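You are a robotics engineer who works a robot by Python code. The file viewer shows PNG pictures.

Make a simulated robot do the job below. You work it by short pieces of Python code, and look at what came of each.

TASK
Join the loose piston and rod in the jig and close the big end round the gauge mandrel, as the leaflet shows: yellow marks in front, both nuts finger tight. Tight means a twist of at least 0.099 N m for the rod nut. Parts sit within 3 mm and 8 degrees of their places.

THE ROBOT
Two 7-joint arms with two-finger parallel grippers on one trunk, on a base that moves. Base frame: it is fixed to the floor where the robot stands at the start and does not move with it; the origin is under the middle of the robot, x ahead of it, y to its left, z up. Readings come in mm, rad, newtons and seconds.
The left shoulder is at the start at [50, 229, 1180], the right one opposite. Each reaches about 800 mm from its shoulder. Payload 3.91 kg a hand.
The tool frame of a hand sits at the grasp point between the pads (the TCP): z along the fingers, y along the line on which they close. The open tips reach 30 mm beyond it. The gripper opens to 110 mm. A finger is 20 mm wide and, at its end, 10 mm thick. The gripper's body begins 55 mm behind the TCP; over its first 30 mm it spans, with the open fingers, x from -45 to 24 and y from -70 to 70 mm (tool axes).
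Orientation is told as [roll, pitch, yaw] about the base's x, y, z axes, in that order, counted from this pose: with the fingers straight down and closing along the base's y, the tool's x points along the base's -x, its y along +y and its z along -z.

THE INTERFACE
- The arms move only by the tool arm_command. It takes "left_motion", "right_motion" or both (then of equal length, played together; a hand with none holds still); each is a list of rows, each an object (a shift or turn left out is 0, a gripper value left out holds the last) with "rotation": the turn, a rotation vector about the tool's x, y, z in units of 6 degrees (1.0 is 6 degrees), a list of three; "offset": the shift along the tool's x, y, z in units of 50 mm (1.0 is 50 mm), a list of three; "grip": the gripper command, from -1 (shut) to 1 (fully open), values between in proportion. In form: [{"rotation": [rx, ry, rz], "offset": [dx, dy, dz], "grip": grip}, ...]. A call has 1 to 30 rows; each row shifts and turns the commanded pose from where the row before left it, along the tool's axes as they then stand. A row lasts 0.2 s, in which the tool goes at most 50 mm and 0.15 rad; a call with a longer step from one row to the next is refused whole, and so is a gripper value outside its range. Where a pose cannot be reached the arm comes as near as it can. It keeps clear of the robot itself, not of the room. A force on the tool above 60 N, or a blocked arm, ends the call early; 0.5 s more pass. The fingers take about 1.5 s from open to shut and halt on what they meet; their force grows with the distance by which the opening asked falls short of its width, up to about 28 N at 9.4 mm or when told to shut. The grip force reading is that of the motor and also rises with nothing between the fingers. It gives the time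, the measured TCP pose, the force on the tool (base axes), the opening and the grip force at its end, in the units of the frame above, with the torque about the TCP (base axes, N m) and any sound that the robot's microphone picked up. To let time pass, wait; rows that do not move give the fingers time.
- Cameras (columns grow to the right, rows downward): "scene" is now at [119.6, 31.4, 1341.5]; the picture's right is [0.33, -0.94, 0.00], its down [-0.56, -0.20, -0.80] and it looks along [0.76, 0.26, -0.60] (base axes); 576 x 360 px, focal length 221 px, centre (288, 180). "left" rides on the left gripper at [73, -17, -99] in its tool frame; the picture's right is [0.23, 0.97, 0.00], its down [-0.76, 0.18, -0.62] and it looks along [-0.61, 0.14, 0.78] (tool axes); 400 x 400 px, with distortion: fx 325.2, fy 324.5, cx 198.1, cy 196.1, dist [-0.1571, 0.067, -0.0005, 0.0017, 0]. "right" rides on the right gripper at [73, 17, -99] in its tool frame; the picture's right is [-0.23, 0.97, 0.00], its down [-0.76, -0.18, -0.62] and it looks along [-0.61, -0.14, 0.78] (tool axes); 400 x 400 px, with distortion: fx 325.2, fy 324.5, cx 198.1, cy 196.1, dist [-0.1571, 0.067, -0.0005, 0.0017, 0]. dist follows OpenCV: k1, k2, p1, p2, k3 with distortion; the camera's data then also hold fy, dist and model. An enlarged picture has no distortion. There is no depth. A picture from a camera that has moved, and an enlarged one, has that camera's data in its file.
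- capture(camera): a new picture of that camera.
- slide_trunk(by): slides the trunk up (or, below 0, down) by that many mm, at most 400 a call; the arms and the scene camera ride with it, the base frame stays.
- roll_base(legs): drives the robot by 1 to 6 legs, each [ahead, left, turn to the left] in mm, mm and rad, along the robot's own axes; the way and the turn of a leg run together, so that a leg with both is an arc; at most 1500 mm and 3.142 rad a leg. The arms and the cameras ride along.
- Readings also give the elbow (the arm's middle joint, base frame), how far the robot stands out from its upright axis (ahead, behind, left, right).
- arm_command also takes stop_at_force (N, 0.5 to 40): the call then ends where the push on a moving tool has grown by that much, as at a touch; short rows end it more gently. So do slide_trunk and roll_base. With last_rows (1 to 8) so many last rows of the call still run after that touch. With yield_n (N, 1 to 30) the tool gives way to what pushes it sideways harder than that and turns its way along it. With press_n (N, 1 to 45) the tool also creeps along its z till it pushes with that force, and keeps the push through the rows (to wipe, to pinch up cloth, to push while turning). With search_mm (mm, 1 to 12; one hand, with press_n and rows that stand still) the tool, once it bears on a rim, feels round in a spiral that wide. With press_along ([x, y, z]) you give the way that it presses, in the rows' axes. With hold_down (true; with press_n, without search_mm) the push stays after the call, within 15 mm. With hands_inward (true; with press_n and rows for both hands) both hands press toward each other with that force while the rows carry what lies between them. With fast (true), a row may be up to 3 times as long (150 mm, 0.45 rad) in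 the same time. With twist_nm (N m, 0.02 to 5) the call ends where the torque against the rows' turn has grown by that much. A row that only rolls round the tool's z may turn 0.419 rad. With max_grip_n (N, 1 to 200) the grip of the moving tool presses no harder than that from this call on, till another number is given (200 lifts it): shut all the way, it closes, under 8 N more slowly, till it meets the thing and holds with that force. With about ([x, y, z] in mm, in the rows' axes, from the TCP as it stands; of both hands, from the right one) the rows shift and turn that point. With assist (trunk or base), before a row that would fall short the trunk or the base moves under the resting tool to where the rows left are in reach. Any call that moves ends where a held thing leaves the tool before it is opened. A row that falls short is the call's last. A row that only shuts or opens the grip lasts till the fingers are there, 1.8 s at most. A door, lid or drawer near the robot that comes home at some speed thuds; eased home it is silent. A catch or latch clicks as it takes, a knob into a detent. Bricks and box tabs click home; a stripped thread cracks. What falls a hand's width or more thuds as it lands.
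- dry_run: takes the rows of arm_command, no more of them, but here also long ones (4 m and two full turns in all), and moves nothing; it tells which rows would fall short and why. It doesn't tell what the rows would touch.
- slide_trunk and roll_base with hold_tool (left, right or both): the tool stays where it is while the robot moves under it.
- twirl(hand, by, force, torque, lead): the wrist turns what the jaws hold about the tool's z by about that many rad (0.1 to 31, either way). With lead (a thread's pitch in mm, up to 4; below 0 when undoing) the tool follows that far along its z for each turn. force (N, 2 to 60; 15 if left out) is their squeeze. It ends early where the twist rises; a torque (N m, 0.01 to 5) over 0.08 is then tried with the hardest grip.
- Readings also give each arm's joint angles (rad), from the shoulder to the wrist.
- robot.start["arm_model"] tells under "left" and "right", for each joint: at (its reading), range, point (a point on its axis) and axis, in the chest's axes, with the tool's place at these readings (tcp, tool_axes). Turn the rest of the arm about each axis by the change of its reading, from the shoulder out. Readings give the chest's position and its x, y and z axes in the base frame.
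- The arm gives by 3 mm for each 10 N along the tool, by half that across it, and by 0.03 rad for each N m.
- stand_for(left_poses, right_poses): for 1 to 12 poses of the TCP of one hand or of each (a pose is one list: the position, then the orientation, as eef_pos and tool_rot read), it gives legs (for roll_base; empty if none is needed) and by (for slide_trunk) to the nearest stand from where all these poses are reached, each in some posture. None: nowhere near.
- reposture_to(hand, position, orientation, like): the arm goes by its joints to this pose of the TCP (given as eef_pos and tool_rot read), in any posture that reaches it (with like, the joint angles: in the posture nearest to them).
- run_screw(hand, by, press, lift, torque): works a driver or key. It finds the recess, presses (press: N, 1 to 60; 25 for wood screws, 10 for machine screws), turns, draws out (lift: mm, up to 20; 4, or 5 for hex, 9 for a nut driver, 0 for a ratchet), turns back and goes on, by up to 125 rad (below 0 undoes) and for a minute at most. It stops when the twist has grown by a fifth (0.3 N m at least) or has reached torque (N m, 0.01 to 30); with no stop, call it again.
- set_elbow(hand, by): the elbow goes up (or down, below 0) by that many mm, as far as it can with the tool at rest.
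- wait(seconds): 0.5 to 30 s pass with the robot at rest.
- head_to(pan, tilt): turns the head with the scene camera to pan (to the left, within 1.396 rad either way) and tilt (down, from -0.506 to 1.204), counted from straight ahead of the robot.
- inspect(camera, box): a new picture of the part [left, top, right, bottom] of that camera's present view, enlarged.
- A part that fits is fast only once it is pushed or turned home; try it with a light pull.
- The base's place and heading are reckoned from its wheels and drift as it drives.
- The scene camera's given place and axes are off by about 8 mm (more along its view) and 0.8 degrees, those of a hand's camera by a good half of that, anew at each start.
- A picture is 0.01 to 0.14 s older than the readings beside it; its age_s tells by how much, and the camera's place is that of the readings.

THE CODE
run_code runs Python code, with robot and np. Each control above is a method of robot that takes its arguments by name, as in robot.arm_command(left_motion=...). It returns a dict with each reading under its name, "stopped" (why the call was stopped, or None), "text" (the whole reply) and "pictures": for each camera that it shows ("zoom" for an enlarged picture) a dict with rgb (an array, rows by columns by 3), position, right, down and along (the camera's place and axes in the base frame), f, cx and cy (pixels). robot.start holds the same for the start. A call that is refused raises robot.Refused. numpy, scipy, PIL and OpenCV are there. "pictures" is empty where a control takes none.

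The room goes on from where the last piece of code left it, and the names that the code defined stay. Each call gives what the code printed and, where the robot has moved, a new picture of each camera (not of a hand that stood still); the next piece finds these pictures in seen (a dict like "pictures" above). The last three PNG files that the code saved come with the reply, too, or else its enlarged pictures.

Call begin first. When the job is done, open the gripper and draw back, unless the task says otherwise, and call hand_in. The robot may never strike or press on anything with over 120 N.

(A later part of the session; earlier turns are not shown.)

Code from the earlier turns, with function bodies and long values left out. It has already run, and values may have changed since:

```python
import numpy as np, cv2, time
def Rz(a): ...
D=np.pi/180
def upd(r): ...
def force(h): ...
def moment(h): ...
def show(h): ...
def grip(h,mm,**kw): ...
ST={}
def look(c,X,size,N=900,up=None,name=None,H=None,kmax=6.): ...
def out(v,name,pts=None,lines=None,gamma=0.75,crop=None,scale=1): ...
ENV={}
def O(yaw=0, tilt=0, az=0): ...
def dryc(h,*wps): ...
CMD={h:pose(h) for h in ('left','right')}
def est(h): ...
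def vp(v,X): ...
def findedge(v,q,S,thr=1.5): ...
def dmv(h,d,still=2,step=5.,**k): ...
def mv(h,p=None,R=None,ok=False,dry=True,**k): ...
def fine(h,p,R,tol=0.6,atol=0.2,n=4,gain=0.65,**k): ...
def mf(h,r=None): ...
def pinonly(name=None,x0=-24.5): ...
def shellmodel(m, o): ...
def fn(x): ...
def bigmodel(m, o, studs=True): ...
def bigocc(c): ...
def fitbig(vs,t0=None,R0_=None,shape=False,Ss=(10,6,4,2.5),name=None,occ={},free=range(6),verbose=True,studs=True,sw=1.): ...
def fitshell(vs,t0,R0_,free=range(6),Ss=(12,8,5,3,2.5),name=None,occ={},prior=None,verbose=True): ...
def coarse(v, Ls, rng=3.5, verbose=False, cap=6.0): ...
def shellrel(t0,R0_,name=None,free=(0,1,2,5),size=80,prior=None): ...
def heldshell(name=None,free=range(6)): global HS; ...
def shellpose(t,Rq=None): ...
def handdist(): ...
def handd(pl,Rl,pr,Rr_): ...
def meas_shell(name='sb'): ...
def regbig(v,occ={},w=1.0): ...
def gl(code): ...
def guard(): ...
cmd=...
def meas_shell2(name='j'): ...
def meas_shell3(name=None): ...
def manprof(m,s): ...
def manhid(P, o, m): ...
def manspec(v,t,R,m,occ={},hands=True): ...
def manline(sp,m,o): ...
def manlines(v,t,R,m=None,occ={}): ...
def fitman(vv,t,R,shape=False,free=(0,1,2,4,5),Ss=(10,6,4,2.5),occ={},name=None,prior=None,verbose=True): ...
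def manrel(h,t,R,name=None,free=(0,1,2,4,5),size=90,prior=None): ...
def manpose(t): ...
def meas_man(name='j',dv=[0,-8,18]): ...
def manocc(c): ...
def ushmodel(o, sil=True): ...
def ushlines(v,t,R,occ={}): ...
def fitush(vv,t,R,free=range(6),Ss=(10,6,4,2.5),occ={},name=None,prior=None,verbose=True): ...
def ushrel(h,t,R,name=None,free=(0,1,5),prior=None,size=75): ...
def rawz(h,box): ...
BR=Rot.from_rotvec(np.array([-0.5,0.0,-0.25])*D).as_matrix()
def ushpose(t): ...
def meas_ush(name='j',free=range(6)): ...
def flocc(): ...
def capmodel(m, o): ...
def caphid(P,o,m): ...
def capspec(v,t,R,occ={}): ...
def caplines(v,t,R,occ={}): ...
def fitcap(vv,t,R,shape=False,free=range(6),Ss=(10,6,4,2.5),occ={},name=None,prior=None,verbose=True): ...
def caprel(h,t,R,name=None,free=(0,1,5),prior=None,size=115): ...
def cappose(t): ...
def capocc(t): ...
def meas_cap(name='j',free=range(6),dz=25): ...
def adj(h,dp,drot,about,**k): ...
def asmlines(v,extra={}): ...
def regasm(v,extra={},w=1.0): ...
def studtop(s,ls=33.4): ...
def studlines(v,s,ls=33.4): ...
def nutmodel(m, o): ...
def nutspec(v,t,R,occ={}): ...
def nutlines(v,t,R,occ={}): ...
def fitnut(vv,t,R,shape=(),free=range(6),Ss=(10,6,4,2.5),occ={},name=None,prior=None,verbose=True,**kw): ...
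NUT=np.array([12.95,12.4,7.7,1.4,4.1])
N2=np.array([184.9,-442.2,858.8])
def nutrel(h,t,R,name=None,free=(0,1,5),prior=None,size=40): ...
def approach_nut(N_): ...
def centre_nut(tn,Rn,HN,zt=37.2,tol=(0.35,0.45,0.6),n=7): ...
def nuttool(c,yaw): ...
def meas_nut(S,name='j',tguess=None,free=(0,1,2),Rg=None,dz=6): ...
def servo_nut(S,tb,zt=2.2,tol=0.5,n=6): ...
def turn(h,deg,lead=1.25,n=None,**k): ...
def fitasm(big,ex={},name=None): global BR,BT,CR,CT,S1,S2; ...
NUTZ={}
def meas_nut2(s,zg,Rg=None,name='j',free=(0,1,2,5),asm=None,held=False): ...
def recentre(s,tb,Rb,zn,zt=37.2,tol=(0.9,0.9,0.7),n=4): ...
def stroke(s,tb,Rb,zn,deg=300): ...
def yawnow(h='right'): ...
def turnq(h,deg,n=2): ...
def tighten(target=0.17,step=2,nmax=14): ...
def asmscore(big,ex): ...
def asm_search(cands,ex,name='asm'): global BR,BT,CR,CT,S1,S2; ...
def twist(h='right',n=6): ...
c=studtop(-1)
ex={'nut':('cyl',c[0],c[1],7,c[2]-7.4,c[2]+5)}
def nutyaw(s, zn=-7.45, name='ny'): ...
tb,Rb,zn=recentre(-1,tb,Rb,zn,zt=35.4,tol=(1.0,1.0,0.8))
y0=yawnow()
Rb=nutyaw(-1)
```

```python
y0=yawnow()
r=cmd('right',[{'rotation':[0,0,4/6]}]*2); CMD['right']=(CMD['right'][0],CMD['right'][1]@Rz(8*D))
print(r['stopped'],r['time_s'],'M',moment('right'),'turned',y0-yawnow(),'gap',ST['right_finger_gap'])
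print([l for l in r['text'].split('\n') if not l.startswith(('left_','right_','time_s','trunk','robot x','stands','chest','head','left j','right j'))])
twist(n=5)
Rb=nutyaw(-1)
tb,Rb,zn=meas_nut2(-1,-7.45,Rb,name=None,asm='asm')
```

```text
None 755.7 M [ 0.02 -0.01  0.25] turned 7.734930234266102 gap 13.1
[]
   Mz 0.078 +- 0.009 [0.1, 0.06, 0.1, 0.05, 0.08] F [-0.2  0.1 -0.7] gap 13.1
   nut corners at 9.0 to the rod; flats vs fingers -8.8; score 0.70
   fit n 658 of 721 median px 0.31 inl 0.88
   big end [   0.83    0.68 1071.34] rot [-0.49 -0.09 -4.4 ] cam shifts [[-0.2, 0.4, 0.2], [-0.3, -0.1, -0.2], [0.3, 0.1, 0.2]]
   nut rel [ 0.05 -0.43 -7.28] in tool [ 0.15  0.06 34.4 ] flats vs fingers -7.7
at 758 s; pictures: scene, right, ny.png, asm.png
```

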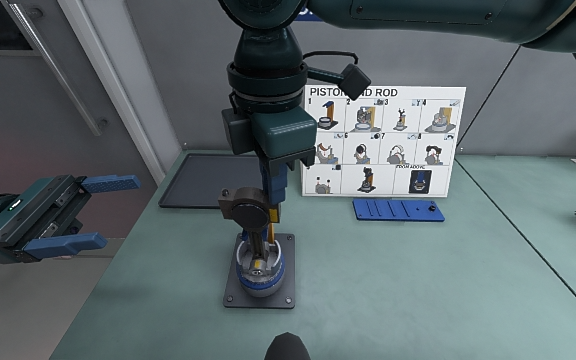

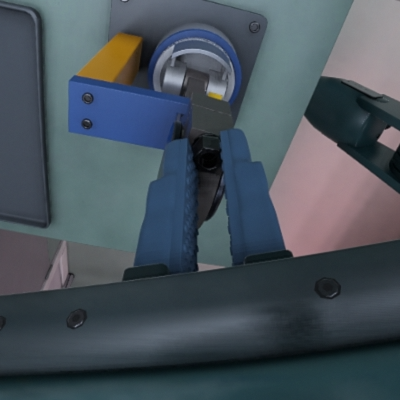

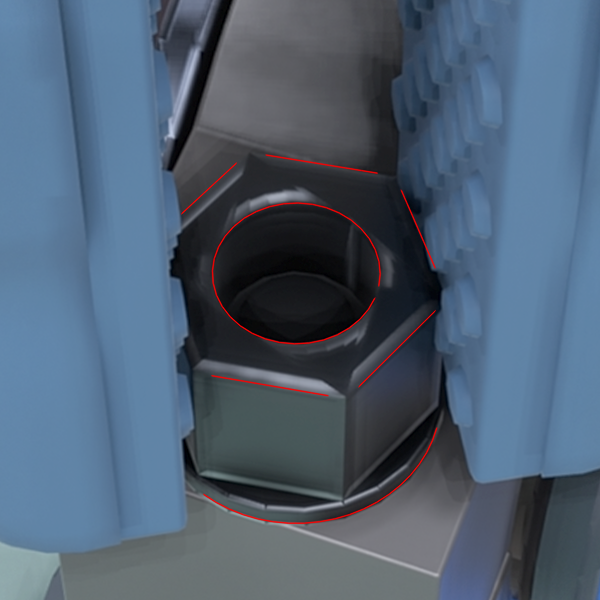

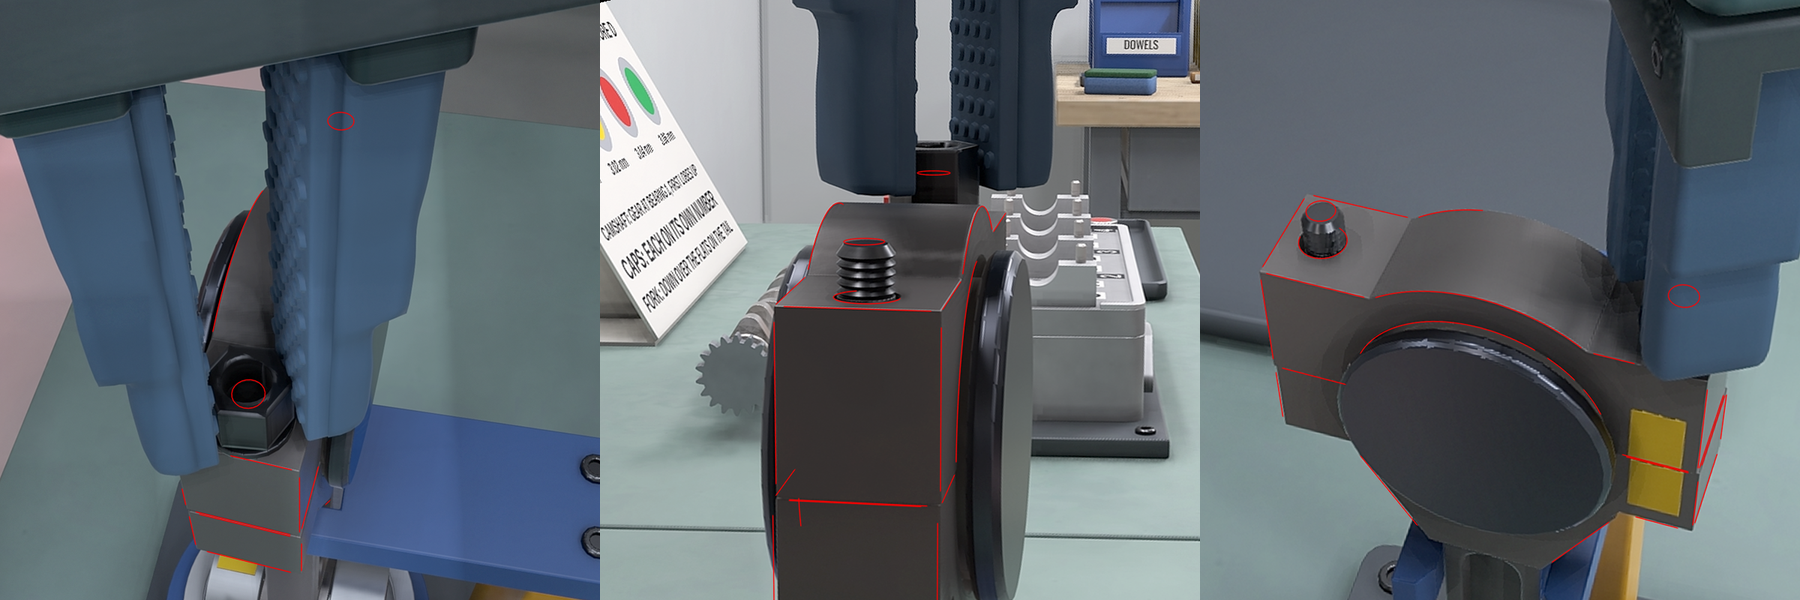

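```python
NUTZ[-1]=-7.45
grip('right',24)
dmv('right',[0,0,35],step=10,stop_at_force=5)
ENV['big']=([-20,-43,1028],[20,44,1111])
Rb1=nutyaw(-1,name='ny')
mv('right',[10,-150,1180],O(90,0),check=15)
mv('right',[80,-320,1080],O(30,0),check=20)
mv('right',[170,-435,950],O(0,0),check=15)
tn,Rn,HN=approach_nut(N2)
```

```text
right gap 23.7 gf 0.1 F [0.  0.5 0.5]
   nut corners at 9.0 to the rod; flats vs fingers -8.6; score 0.78
right p [  11.6 -150.1 1182.5] err [ 1.6 -0.1  2.5] rerr [-0.29  0.11 -0.05] F [ 0.  -0.3  0.5] M [ 0.01 -0.02 -0.01] gap 23.7 q [ 2.1   0.59 -1.53  1.92  2.1  -1.72 -0.18] elb [ -57. -436. 1318.]
right p [  79.6 -319.5 1084.2] err [-0.4  0.5  4.2] rerr [-0.4   0.23  0.13] F [ 0.5 -0.2 -0.3] M [-0.04 -0.04  0.01] gap 23.7 q [ 1.99  1.02 -1.8   1.91  1.82 -1.64  0.35] elb [-126. -537. 1250.]
right p [ 168.3 -434.   952.9] err [-1.7  1.   2.9] rerr [-0.17  0.11 -0.01] F [ 0.3 -0.3 -0.5] M [ 0.    0.   -0.02] gap 23.7 q [ 1.74  1.   -1.96  1.44  1.7  -1.35  0.41] elb [-109. -531. 1207.]
right gap 25.6 gf 0.0 F [ 0.5  0.5 -0.7]
right p [ 183.2 -441.   919.1] err [-1.7  1.2  1. ] rerr [-0.17  0.   -0.01] F [ 0.2 -0.  -0.6] M [0.02 0.03 0.  ] gap 25.6 q [ 1.66  0.95 -1.95  1.32  1.7  -1.29  0.36] elb [ -92. -523. 1191.]
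right fine 4 at [ 185.65 -442.8   916.48] err [ 0.75 -0.6  -1.62] rerr [-0.3   0.02 -0.04] F [ 0.6 -0.7 -0.4] q [ 1.65  0.94 -1.95  1.31  1.7  -1.29  0.35]
right p [ 185.3 -442.4  895. ] err [-0.4  0.4  0.5] rerr [ 0.13 -0.02 -0.08] F [-0.   0.4 -0.1] M [-0.02 -0.03  0.  ] gap 25.6 q [ 1.6   0.93 -1.94  1.29  1.69 -1.24  0.35] elb [ -87. -519. 1181.]
   fit n 130 of 130 median px 0.61 inl 0.58
   nut at [ 184.79 -442.19  858.8 ] rot [0.   0.   1.11] 
   tool at [ 185.19 -442.99  894.3 ] nut in tool [ 0.38  0.95 35.5 ] rot [-0.25 -0.05 -1.13]
at 773 s; pictures: scene, right, ny.png, n0.png
```

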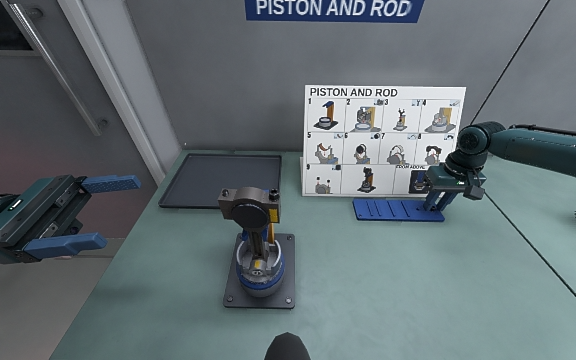

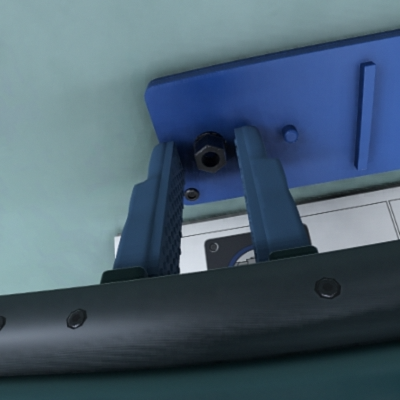

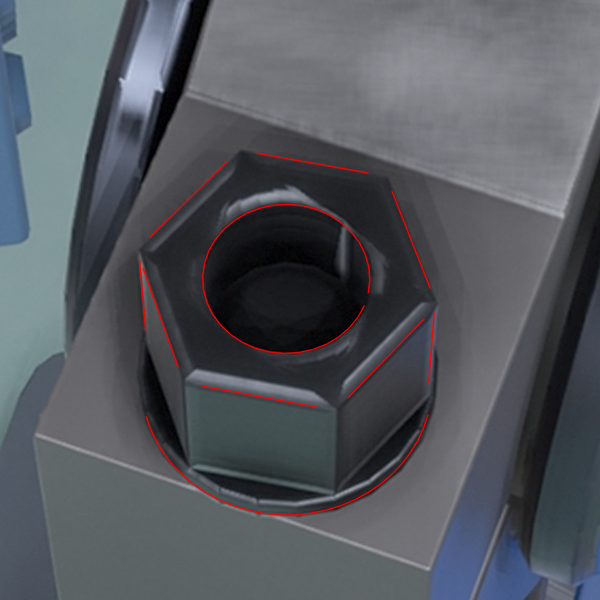

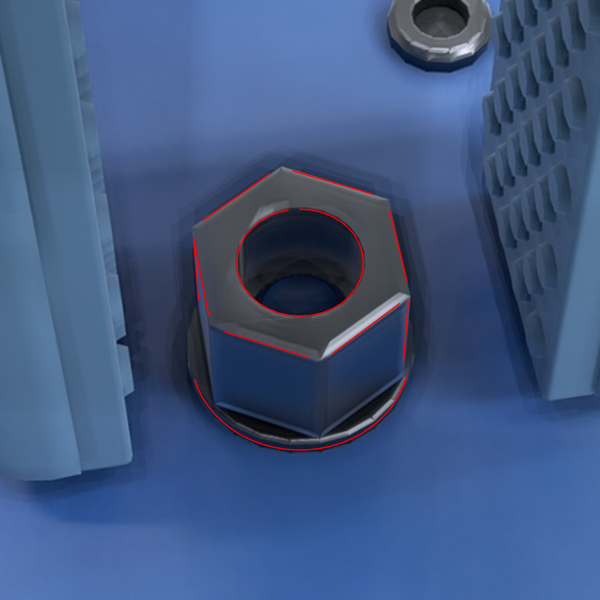

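```python
NUT[1]=12.25
tn,Rn,HN=centre_nut(tn,Rn,HN,zt=36.5,tol=(0.5,0.7,0.9),n=6)
zg=HN[0][2]
grip('right',18)
grip('right',0,max_grip_n=200)
upd(robot.wait(seconds=0.6)); show('right')
dmv('right',[0,0,12],step=2,stop_at_force=6)
upd(robot.wait(seconds=0.6)); show('right')
p,R=est('right')
tn,Rn,HN=nutrel('right',p+R@np.array([HN[0][0],-0.1,zg]),R@O(0,0).T,'n')
```

```text
fit n 129 of 130 median px 0.64 inl 0.6
   nut at [ 184.74 -442.17  858.8 ] rot [0.   0.   1.23] 
   tool at [ 185.22 -443.09  894.61] nut in tool [ 0.45  1.08 35.8 ] rot [-0.25 -0.05 -1.24]
   fit n 130 of 130 median px 0.58 inl 0.62
   nut at [ 184.73 -441.57  858.8 ] rot [0.   0.   0.85] 
   tool at [ 185.33 -441.55  895.5 ] nut in tool [ 0.62  0.13 36.7 ] rot [-0.23  0.02 -0.88]
   fit n 130 of 130 median px 0.58 inl 0.58
   nut at [ 184.78 -442.08  858.8 ] rot [0.   0.   0.62] 
   tool at [ 185.39 -440.91  895.55] nut in tool [ 0.56 -1.01 36.75] rot [-0.25 -0.07 -0.71]
   fit n 130 of 130 median px 0.44 inl 0.88
   nut at [ 184.31 -440.9   858.8 ] rot [0.  0.  0.9] 
   tool at [ 184.37 -440.84  894.78] nut in tool [ 0.06  0.1  35.98] rot [-0.26 -0.01 -0.91]
   centred [ 0.06  0.25 -0.52]
right gap 17.4 gf 0.1 F [ 0.2 -0.3  0.7]
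right gap 12.0 gf 28.0 F [-1.5 -0.4 -0.2]
right p [ 184.3 -440.3  896.4] z [-0. -0. -1.] x [-1.  0.  0.] F [-0.2  0.4  0.1] M [-0.02 -0.   -0.01] gap 12.0 gf 28.1 q [ 1.6   0.93 -1.94  1.3   1.68 -1.24  0.35] elb [ -92. -519. 1177.]
right p [ 185.4 -441.9  908.1] z [-0. -0. -1.] x [-1.  0.  0.] F [1.1 0.3 0.3] M [0.02 0.01 0.01] gap 12.0 gf 28.1 q [ 1.63  0.94 -1.95  1.31  1.69 -1.27  0.35] elb [ -90. -520. 1190.]
   fit n 78 of 83 median px 0.4 inl 0.74
   nut at [ 184.62 -443.07  871.08] rot [-0.2   0.02 -0.34] 
   tool at [ 184.66 -442.9   907.07] nut in tool [ 0.03 -0.04 35.98] rot [-0.    0.    0.31]
at 780 s; pictures: scene, right, n0.png
```

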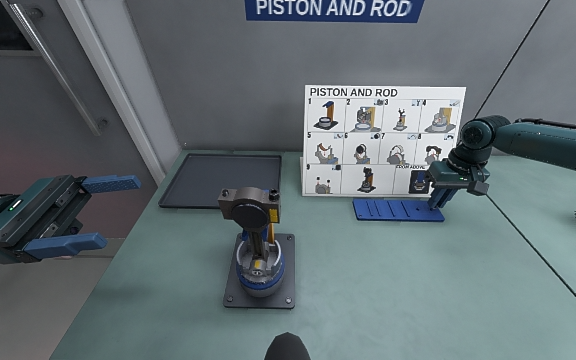

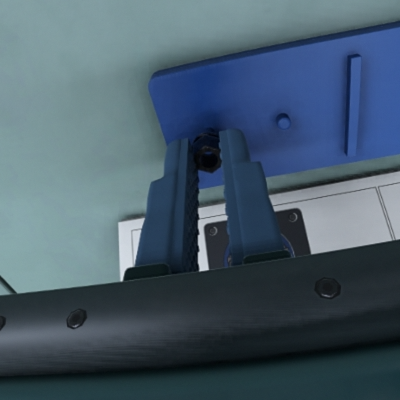

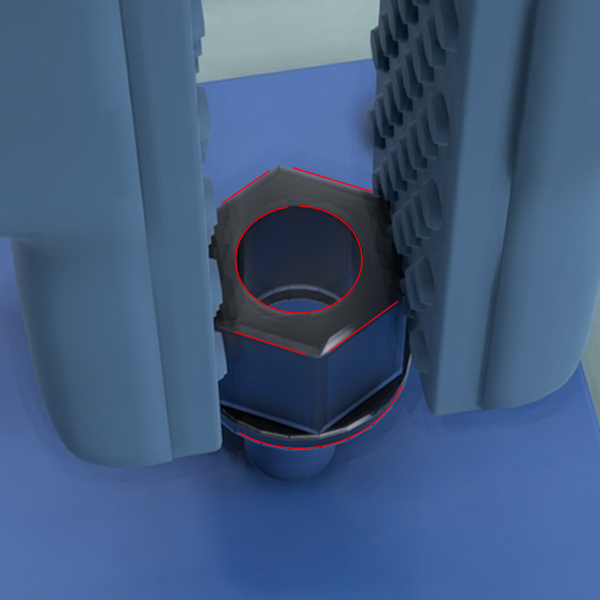

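```python
HN=(np.array([0.1,-0.05,36.2]),O(0,0).T)
mv('right',[165,-420,960],O(0,0),step=20,check=6)
mv('right',[70,-280,1080],O(60,0),step=30,check=20)
mv('right',[10,-130,1185],O(120,0),step=30,check=20)
S2=studtop(1); print(S2)
p,R=nuttool(S2+[0,0,30],160)
mv('right',p,R,step=25,check=12)
dryc('right',nuttool(S2+[0,0,25],250),nuttool(S2,250),nuttool(S2,150),nuttool(S2,50),nuttool(S2,-50))
print(ST["right joints allow a turn about the tool's z of"])
p,R=nuttool(S2+[0,0,18],250)
mv('right',p,R,astep=0.14)
fine('right',p,R)
mv('right',CMD['right'][0]+[0,0,-12],None,step=4,stop_at_force=3)
tb,Rb,zn=meas_nut2(1,6,None,held=True,free=(0,1,2),asm='asm')
```

```text
right p [ 164.2 -418.8  962.4] err [-0.8  1.2  2.4] rerr [ 0.11 -0.23 -0.01] F [0.2 0.4 0.2] M [0. 0. 0.] gap 12.0 q [ 1.78  1.01 -1.95  1.49  1.7  -1.37  0.46] elb [-112. -530. 1207.]
right p [  67.4 -279.2 1082.9] err [-2.6  0.8  2.9] rerr [-0.11  0.26  0.27] F [-0.1  0.1 -0.1] M [-0.01  0.03 -0.03] gap 12.0 q [ 2.    0.95 -1.79  1.97  1.85 -1.6  -0.04] elb [-106. -523. 1257.]
right p [   7.3 -130.6 1183.9] err [-2.7 -0.6 -1.1] rerr [ 0.13  0.01 -0.2 ] F [-0.2  0.9 -0.1] M [-0.   -0.04 -0.01] gap 12.0 q [ 2.09  0.53 -1.51  1.9   2.1  -1.72 -0.66] elb [ -51. -423. 1316.]
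[   3.4    34.87 1104.45]
right p [   2.9   34.9 1172.7] err [-0.3 -0.2  2.1] rerr [0.08 0.13 0.12] F [0.4 0.  0.1] M [ 0.04 -0.03  0.  ] gap 12.0 q [ 2.01 -0.   -1.45  1.51  2.   -1.71 -1.14] elb [ -10. -258. 1318.]
every row is in reach
[4.538, -1.92]
right p [   1.8   35.7 1161.7] err [-1.6  0.6  3.1] rerr [ 0.12 -0.07  0.03] F [-0.2  0.1 -0.5] M [0.01 0.02 0.  ] gap 12.0 q [ 1.91 -0.01 -1.37  1.54  1.91 -1.77 -2.66] elb [  -2. -257. 1288.]
right fine 4 at [   3.28   35.33 1159.34] err [-0.07  0.26  0.69] rerr [-0.11  0.25 -0.08] F [-1.3 -0.2 -1.2] q [ 1.9  -0.02 -1.37  1.52  1.91 -1.78 -2.66]
right p [   2.    36.7 1148.1] err [-1.3  1.3  0.8] rerr [-0.02 -0.02 -0.06] F [ 0.   0.4 -0.2] M [ 0.    0.   -0.02] gap 12.0 q [ 1.88 -0.02 -1.39  1.55  1.88 -1.76 -2.66] elb [   2. -255. 1280.]
   fit n 752 of 840 median px 0.39 inl 0.82
   big end [   0.77    0.64 1071.13] rot [-0.53 -0.03 -4.37] cam shifts [[0.9, 0.3, 0.5], [-0.4, -0.1, -0.0], [0.3, 0.0, -0.0]]
   nut rel [-0.24  0.86  6.6 ] in tool [ 0.3   0.51 36.11] flats vs fingers 0.0
at 795 s; pictures: scene, right, asm.png, j.png
```

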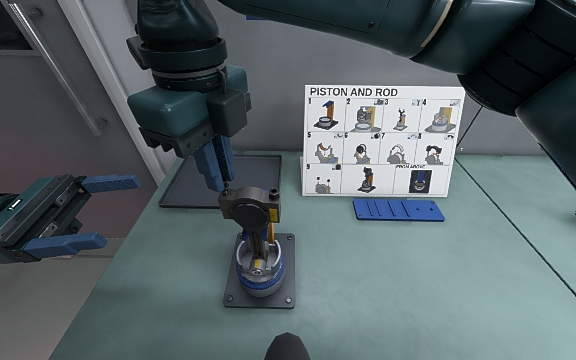

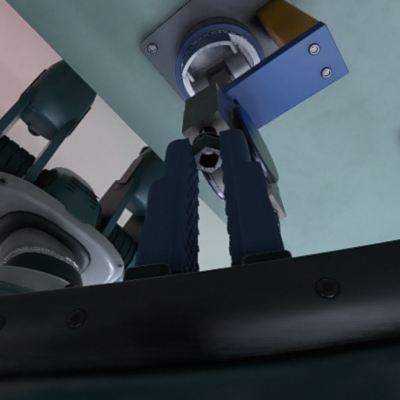

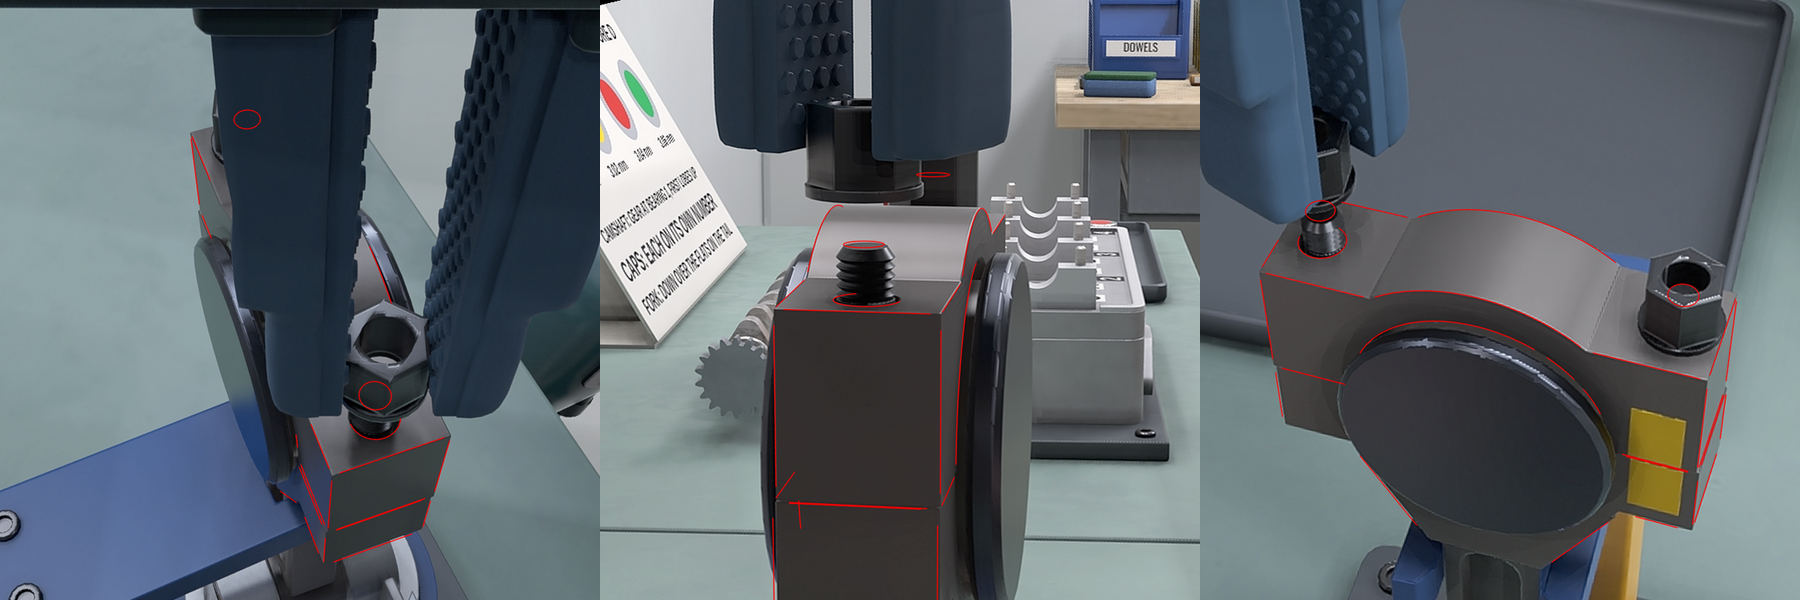

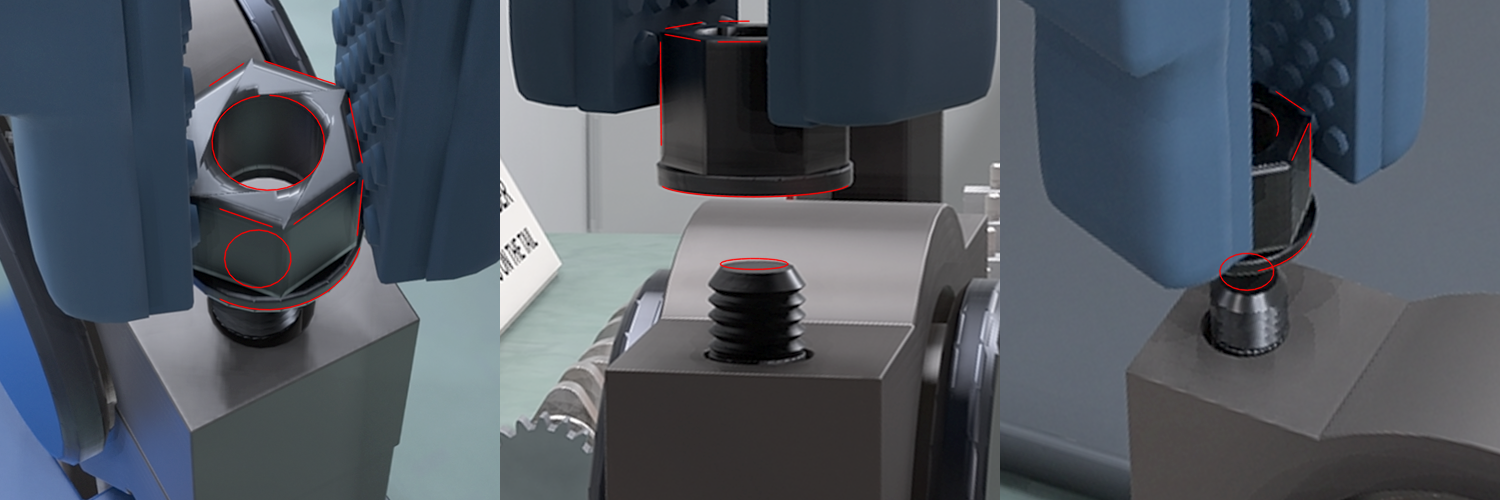

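```python
ok_=False
for k in range(7):
    e=BR.T@(tb-studtop(1))-[-0.1,0,2.2]
    if np.hypot(e[0],e[1])<0.55 and abs(e[2])<1.2: print('centred'); ok_=True; break
    g=np.array([0.45,0.45,0.9 if abs(e[2])>2 else 0.4])
    dmv('right',-g*e,step=1.5,stop_at_force=3)
    tb,Rb,zn=meas_nut2(1,2,None,held=True,free=(0,1,2))
if ok_:
    r=dmv('right',[0,0,-7],step=0.7,stop_at_force=3,ok=True)
    upd(robot.wait(seconds=0.5)); show('right')
    tb,Rb,zn=meas_nut2(1,-2.4,None,held=True,free=(0,1,2))
```

```text
fit n 728 of 811 median px 0.41 inl 0.83
   big end [   0.93    0.71 1071.1 ] rot [-0.54 -0.03 -4.32] cam shifts [[0.0, -0.3, 0.8], [-0.5, -0.1, -0.1], [0.5, 0.1, -0.0]]
   nut rel [-0.18 -0.17  2.9 ] in tool [-0.75  0.   36.01] flats vs fingers 0.0
centred
   > stopped in row 10 (right hand): the force on the tool changed by as much as was asked; the commanded pose now lies on the row's line, as far along as the tool got
STOPPED stopped in row 10 (right hand): the force on the tool changed by as much as was asked; the commanded pose now lies on the row's line, as far along as the tool got
   CMD reset to reading
right p [   1.9   36.  1138.6] z [-0.   -0.01 -1.  ] x [ 0.41  0.91 -0.01] F [ 0.2 -1.7 -0.4] M [-0.07  0.04  0.01] gap 12.0 gf 28.0 q [ 1.87 -0.01 -1.4   1.56  1.87 -1.75 -2.65] elb [   3. -258. 1274.]
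   fit n 657 of 746 median px 0.38 inl 0.84
   big end [   1.22    0.61 1071.25] rot [-0.28  0.03 -3.85] cam shifts [[0.8, -0.6, -0.8], [-0.4, -0.2, -0.0], [0.3, 0.2, 0.1]]
   nut rel [-0.12  0.26 -2.41] in tool [ 0.21  0.73 36.62] flats vs fingers 0.0
at 799 s; pictures: scene, right, j.png
```

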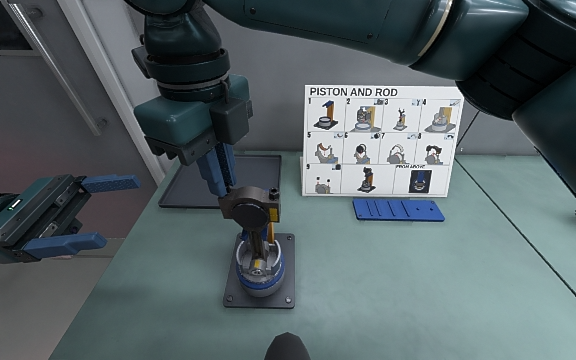

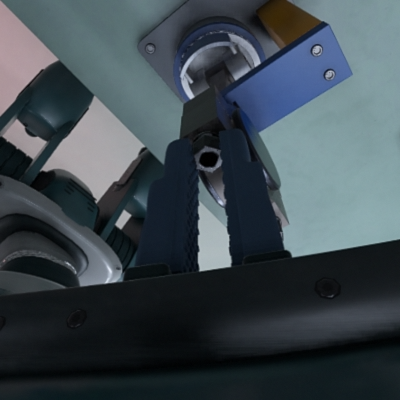

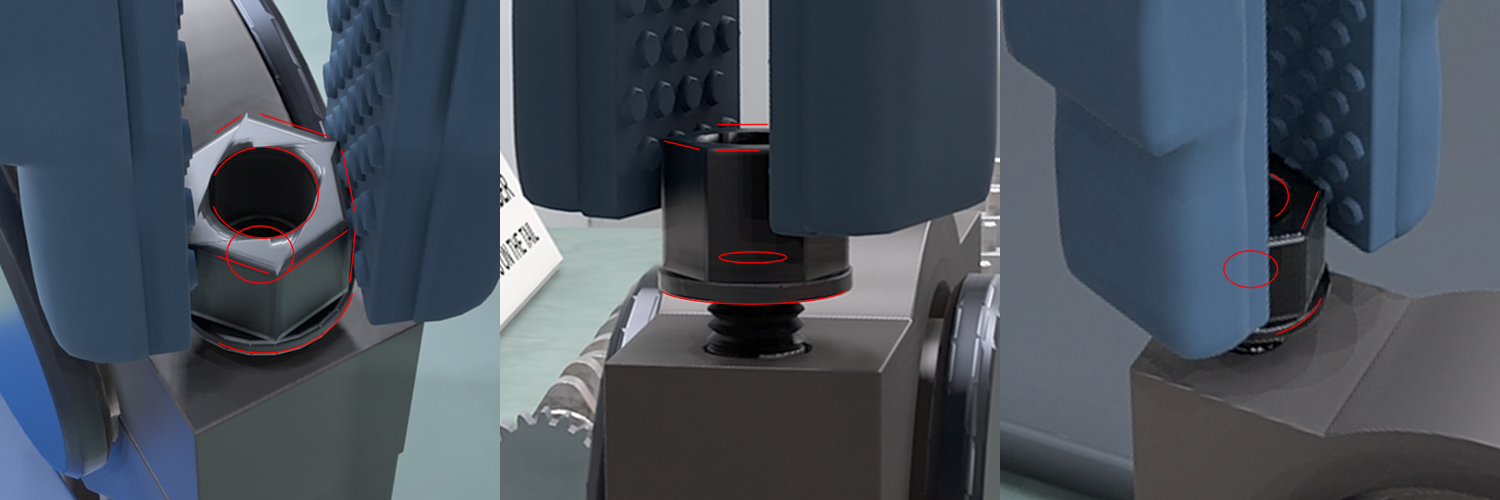

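```python
dmv('right',[0,0,-1.2],step=0.6)
upd(robot.wait(seconds=0.5)); show('right')
r=turn('right',150,twist_nm=0.15)
if not r['stopped']:
    tb,Rb,zn=meas_nut2(1,-2.95,None,free=(0,1,2),name=None)
    r=turn('right',150,lead=1.25 if force('right')[2]<4 else 0.6,twist_nm=0.15)
tb,Rb,zn=meas_nut2(1,-3.45,None,free=(0,1,2))
```

```text
right p [   2.3   36.  1138.5] z [-0.   -0.01 -1.  ] x [ 0.41  0.91 -0.01] F [-0.6 -1.   1.9] M [-0.07  0.05 -0.02] gap 12.0 gf 28.1 q [ 1.86 -0.01 -1.4   1.56  1.87 -1.75 -2.66] elb [   2. -256. 1274.]
["right joints allow a turn about the tool's z of: [3.491, -2.967]"]
right p [   3.4   36.1 1138.4] z [ 0.   -0.01 -1.  ] x [ 0.1  -0.99  0.01] F [ 0.1 -1.6 -0.1] M [-0.04  0.01 -0.01] gap 12.0 gf 28.0 q [ 2.11  0.   -1.66  1.56  2.11 -1.52 -0.14] elb [ -24. -259. 1339.]
   fit n 577 of 707 median px 0.38 inl 0.84
   big end [   1.52    0.61 1071.6 ] rot [-0.68 -0.   -3.93] cam shifts [[0.4, 2.4, -3.1], [-0.3, -0.2, -0.2], [0.3, -0.0, 0.4]]
   nut rel [-0.21  0.45 -2.95] in tool [-1.2  -0.34 36.04] flats vs fingers 0.0
["right joints allow a turn about the tool's z of: [0.873, -5.585]"]
right p [   3.5   36.  1138.6] z [ 0.   -0.01 -1.  ] x [-0.58  0.81 -0.01] F [ 0.1 -0.  -2.8] M [-0.   -0.05  0.  ] gap 12.0 gf 27.9 q [ 2.4  -0.06 -1.96  1.57  2.44 -1.28  2.28] elb [ -79. -242. 1402.]
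   fit n 558 of 661 median px 0.34 inl 0.81
   big end [   2.06    0.36 1071.48] rot [-0.29  0.27 -4.17] cam shifts [[0.3, -0.1, -0.2], [-0.3, -0.2, -0.3], [0.3, 0.2, 0.3]]
   nut rel [-0.08 -0.36 -3.58] in tool [-0.28  0.08 36.76] flats vs fingers 0.0
at 807 s; pictures: scene, right, j.png
```

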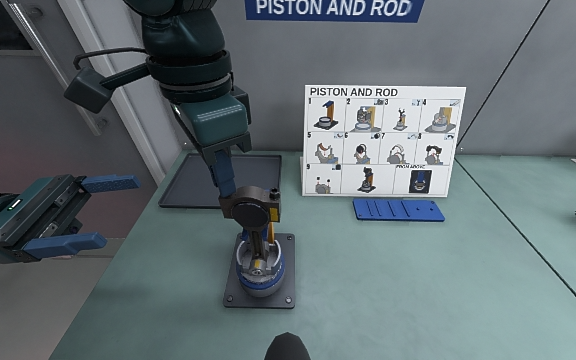

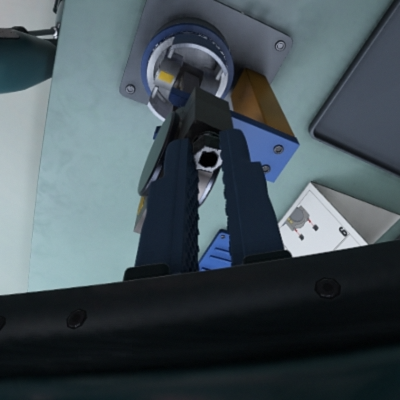

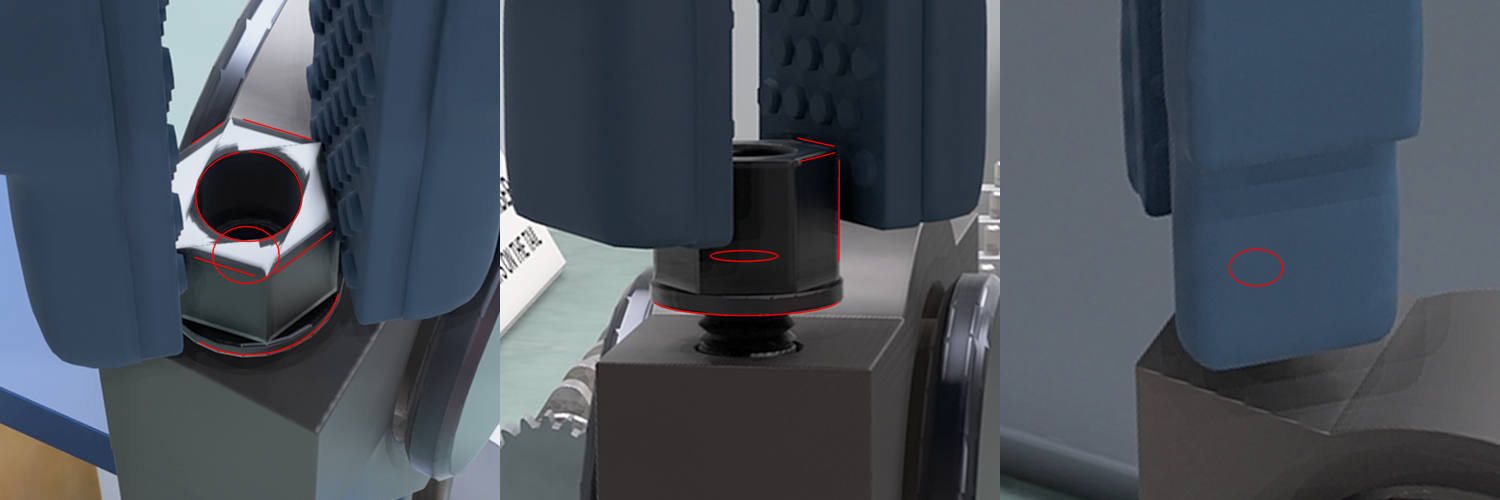

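```python
grip('right',25)
r=turn('right',-300,lead=0,n=15,stop_at_force=4)
tb,Rb,zn=meas_nut2(1,-3.5,None,asm='asm')
tb,Rb,zn=stroke(1,tb,Rb,zn)
```

```text
right gap 25.1 gf 0.1 F [ 0.2 -0.8  0.1]
["right joints allow a turn about the tool's z of: [6.109, -0.349]"]
right p [   2.3   35.1 1138.8] z [ 0.   -0.01 -1.  ] x [ 0.41  0.91 -0.01] F [0.9 0.3 0.4] M [0.   0.   0.01] gap 25.1 gf 0.0 q [ 1.85 -0.01 -1.38  1.57  1.86 -1.76 -2.64] elb [   2. -257. 1270.]
   fit n 653 of 736 median px 0.41 inl 0.83
   big end [   0.83    0.25 1071.4 ] rot [-0.27 -0.07 -4.12] cam shifts [[0.7, 0.5, 1.2], [-0.4, -0.2, -0.3], [0.3, 0.1, 0.2]]
   nut rel [-0.21 -0.49 -3.8 ] in tool [-0.19  0.8  37.03] flats vs fingers -2.2
right gap 12.5 gf 27.7 F [ 0.1 -0.4 -0.5]
["right joints allow a turn about the tool's z of: [0.873, -5.585]"]
right p [   4.1   34.9 1137.3] z [-0.   -0.01 -1.  ] x [-0.58  0.81 -0.  ] F [-0.2 -0.5 -0.4] M [-0.06  0.02 -0.04] gap 12.5 gf 27.8 q [ 2.42 -0.07 -1.98  1.57  2.48 -1.26  2.26] elb [ -79. -238. 1406.]
right gap 25.1 gf 0.1 F [-1.   0.4 -0.2]
["right joints allow a turn about the tool's z of: [6.109, -0.349]"]
right p [   1.7   35.4 1137.7] z [ 0.   -0.01 -1.  ] x [ 0.41  0.91 -0.01] F [ 0.1 -0.1  1.4] M [-0.    0.03 -0.03] gap 25.1 gf 0.0 q [ 1.8  -0.02 -1.33  1.58  1.81 -1.81 -2.63] elb [   9. -254. 1254.]
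   fit n 634 of 722 median px 0.4 inl 0.84
   big end [   0.77    0.49 1071.38] rot [-0.48 -0.08 -4.35] cam shifts [[0.3, 0.3, 1.3], [-0.3, -0.2, -0.3], [0.3, 0.1, 0.2]]
   nut rel [-0.21 -0.42 -4.82] in tool [ 0.55  0.67 37.7 ] flats vs fingers -1.8
at 824 s; pictures: scene, right, asm.png, j.png
```

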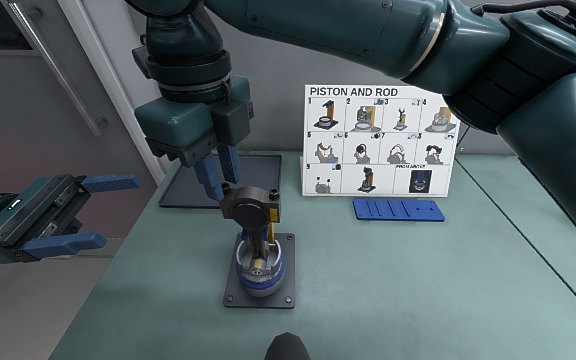

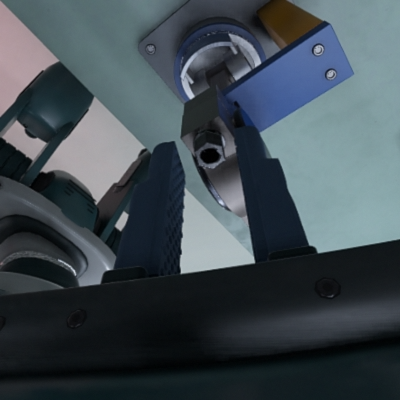

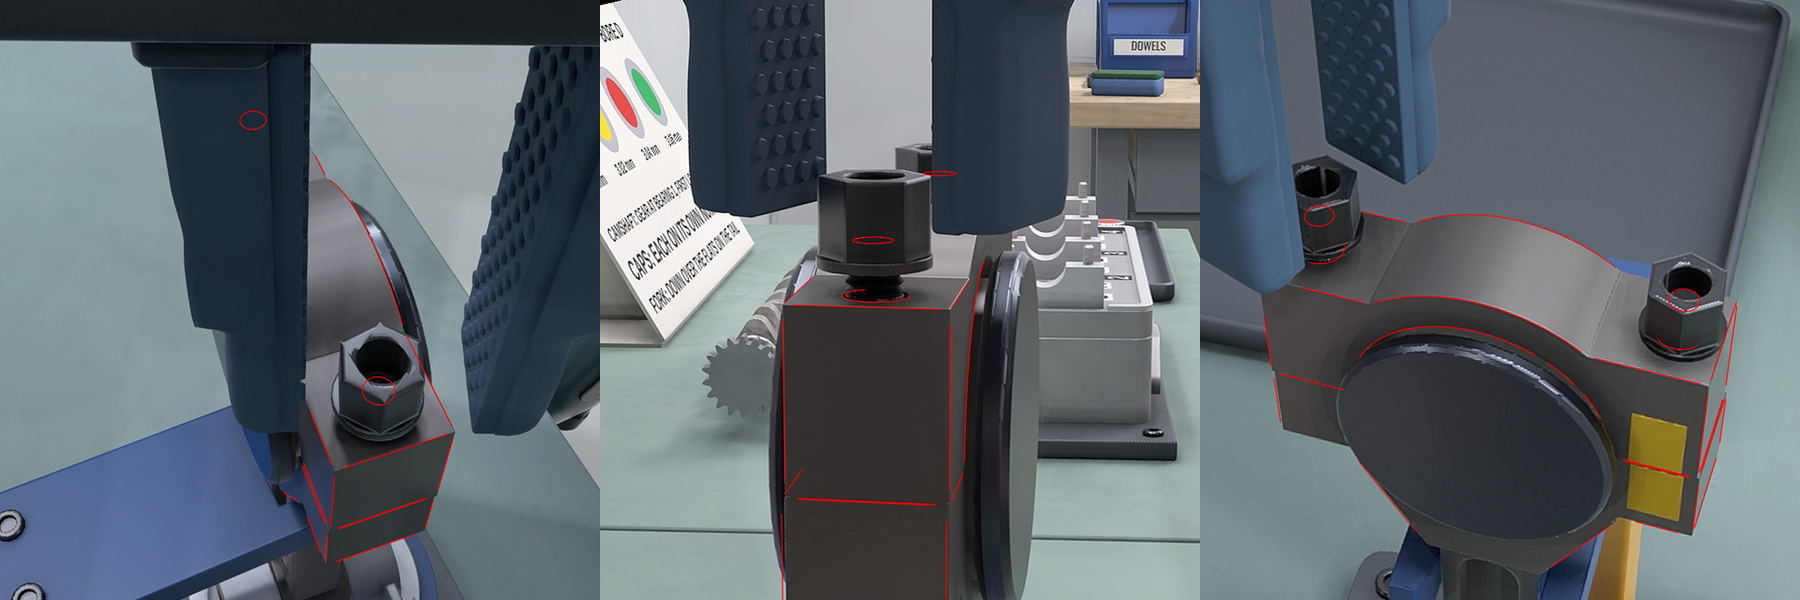

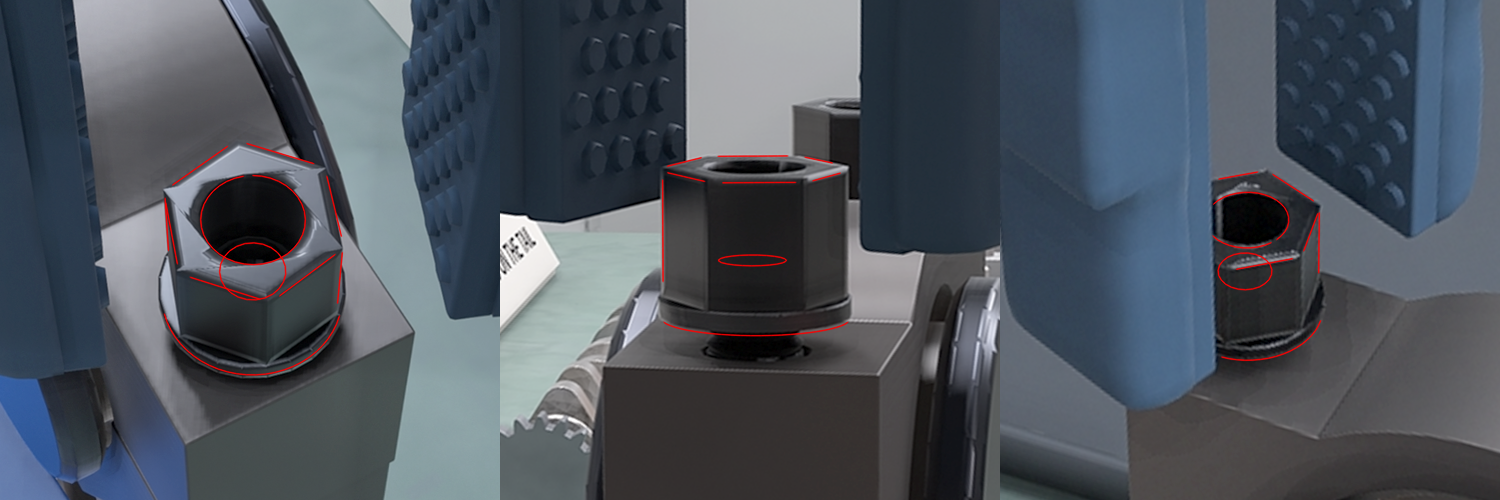

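```python
tb,Rb,zn=stroke(1,tb,Rb,zn)
tb,Rb,zn=stroke(1,tb,Rb,zn)
```

```text
right gap 12.4 gf 28.8 F [ 0.8 -0.   0. ]
["right joints allow a turn about the tool's z of: [0.873, -5.585]"]
right p [   3.1   35.3 1137.2] z [ 0.   -0.01 -1.  ] x [-0.58  0.81 -0.01] F [ 0.8 -2.5  1.1] M [-0.11 -0.04 -0.01] gap 12.3 gf 27.8 q [ 2.42 -0.08 -1.98  1.57  2.47 -1.27  2.27] elb [ -84. -238. 1408.]
right gap 24.9 gf 0.1 F [0.1 0.2 0.2]
["right joints allow a turn about the tool's z of: [6.109, -0.349]"]
right p [   2.7   34.2 1137.2] z [ 0.   -0.01 -1.  ] x [ 0.41  0.91 -0.01] F [-0.6  0.1  0.9] M [ 0.01 -0.    0.02] gap 24.9 gf 0.1 q [ 1.81 -0.02 -1.34  1.58  1.81 -1.8  -2.64] elb [   8. -254. 1259.]
   fit n 643 of 727 median px 0.4 inl 0.84
   big end [   0.92    0.82 1071.04] rot [-0.65 -0.07 -3.39] cam shifts [[0.4, 0.7, 1.2], [-0.3, -0.2, -0.2], [0.3, 0.2, 0.0]]
   nut rel [-0.21 -0.36 -5.89] in tool [ 1.35 -1.01 38.07] flats vs fingers -1.9
   fit n 641 of 725 median px 0.42 inl 0.85
   big end [   0.73    0.83 1071.22] rot [-0.65 -0.11 -3.39] cam shifts [[0.5, 0.3, 0.8], [-0.2, -0.2, -0.2], [0.2, 0.2, 0.1]]
   nut rel [-0.2  -0.36 -5.9 ] in tool [-0.17 -0.43 38.62] flats vs fingers -2.8
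   fit n 642 of 728 median px 0.42 inl 0.84
   big end [   0.77    0.9  1071.17] rot [-0.63 -0.09 -3.38] cam shifts [[-0.4, 0.1, 1.3], [-0.2, -0.2, -0.2], [0.2, 0.2, 0.1]]
   nut rel [-0.22 -0.38 -5.88] in tool [-0.7  -1.01 36.98] flats vs fingers -2.1
   fit n 646 of 731 median px 0.43 inl 0.84
   big end [   0.78    0.89 1071.2 ] rot [-0.66 -0.12 -3.37] cam shifts [[-0.4, 0.1, 1.3], [-0.2, -0.2, -0.2], [0.2, 0.2, 0.1]]
   nut rel [-0.2  -0.41 -5.91] in tool [-0.69 -1.1  37.04] flats vs fingers -2.6
   fit n 632 of 719 median px 0.42 inl 0.83
   big end [   0.75    0.86 1071.2 ] rot [-0.65 -0.09 -3.4 ] cam shifts [[0.3, 0.5, 0.9], [-0.2, -0.2, -0.2], [0.2, 0.2, 0.1]]
   nut rel [-0.2  -0.41 -5.9 ] in tool [ 0.33  0.27 38.7 ] flats vs fingers -2.7
right gap 12.3 gf 28.1 F [ 0.  -0.3  0.7]
["right joints allow a turn about the tool's z of: [0.873, -5.585]"]
right p [   0.5   36.1 1137.2] z [ 0.01 -0.01 -1.  ] x [-0.58  0.81 -0.01] F [ 0.3  1.  -0.4] M [ 0.01 -0.   -0.03] gap 12.3 gf 27.6 q [ 2.42 -0.08 -1.97  1.58  2.47 -1.26  2.27] elb [ -84. -241. 1407.]
right gap 24.9 gf 0.1 F [ 0.5  0.6 -0.1]
["right joints allow a turn about the tool's z of: [6.109, -0.349]"]
right p [   1.8   34.9 1137.1] z [-0.   -0.01 -1.  ] x [ 0.41  0.91 -0.01] F [-0.5 -0.6  0.3] M [-0.01  0.02  0.04] gap 24.9 gf 0.1 q [ 1.81 -0.02 -1.34  1.58  1.82 -1.8  -2.63] elb [   6. -255. 1258.]
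   fit n 635 of 721 median px 0.41 inl 0.83
   big end [   0.8     1.02 1071.13] rot [-0.78 -0.07 -2.53] cam shifts [[0.5, 0.9, 0.9], [-0.3, -0.2, -0.2], [0.2, 0.1, 0.1]]
   nut rel [-0.18 -0.27 -6.84] in tool [ 1.66 -0.24 38.95] flats vs fingers -4.1
at 849 s; pictures: scene, j.png
```

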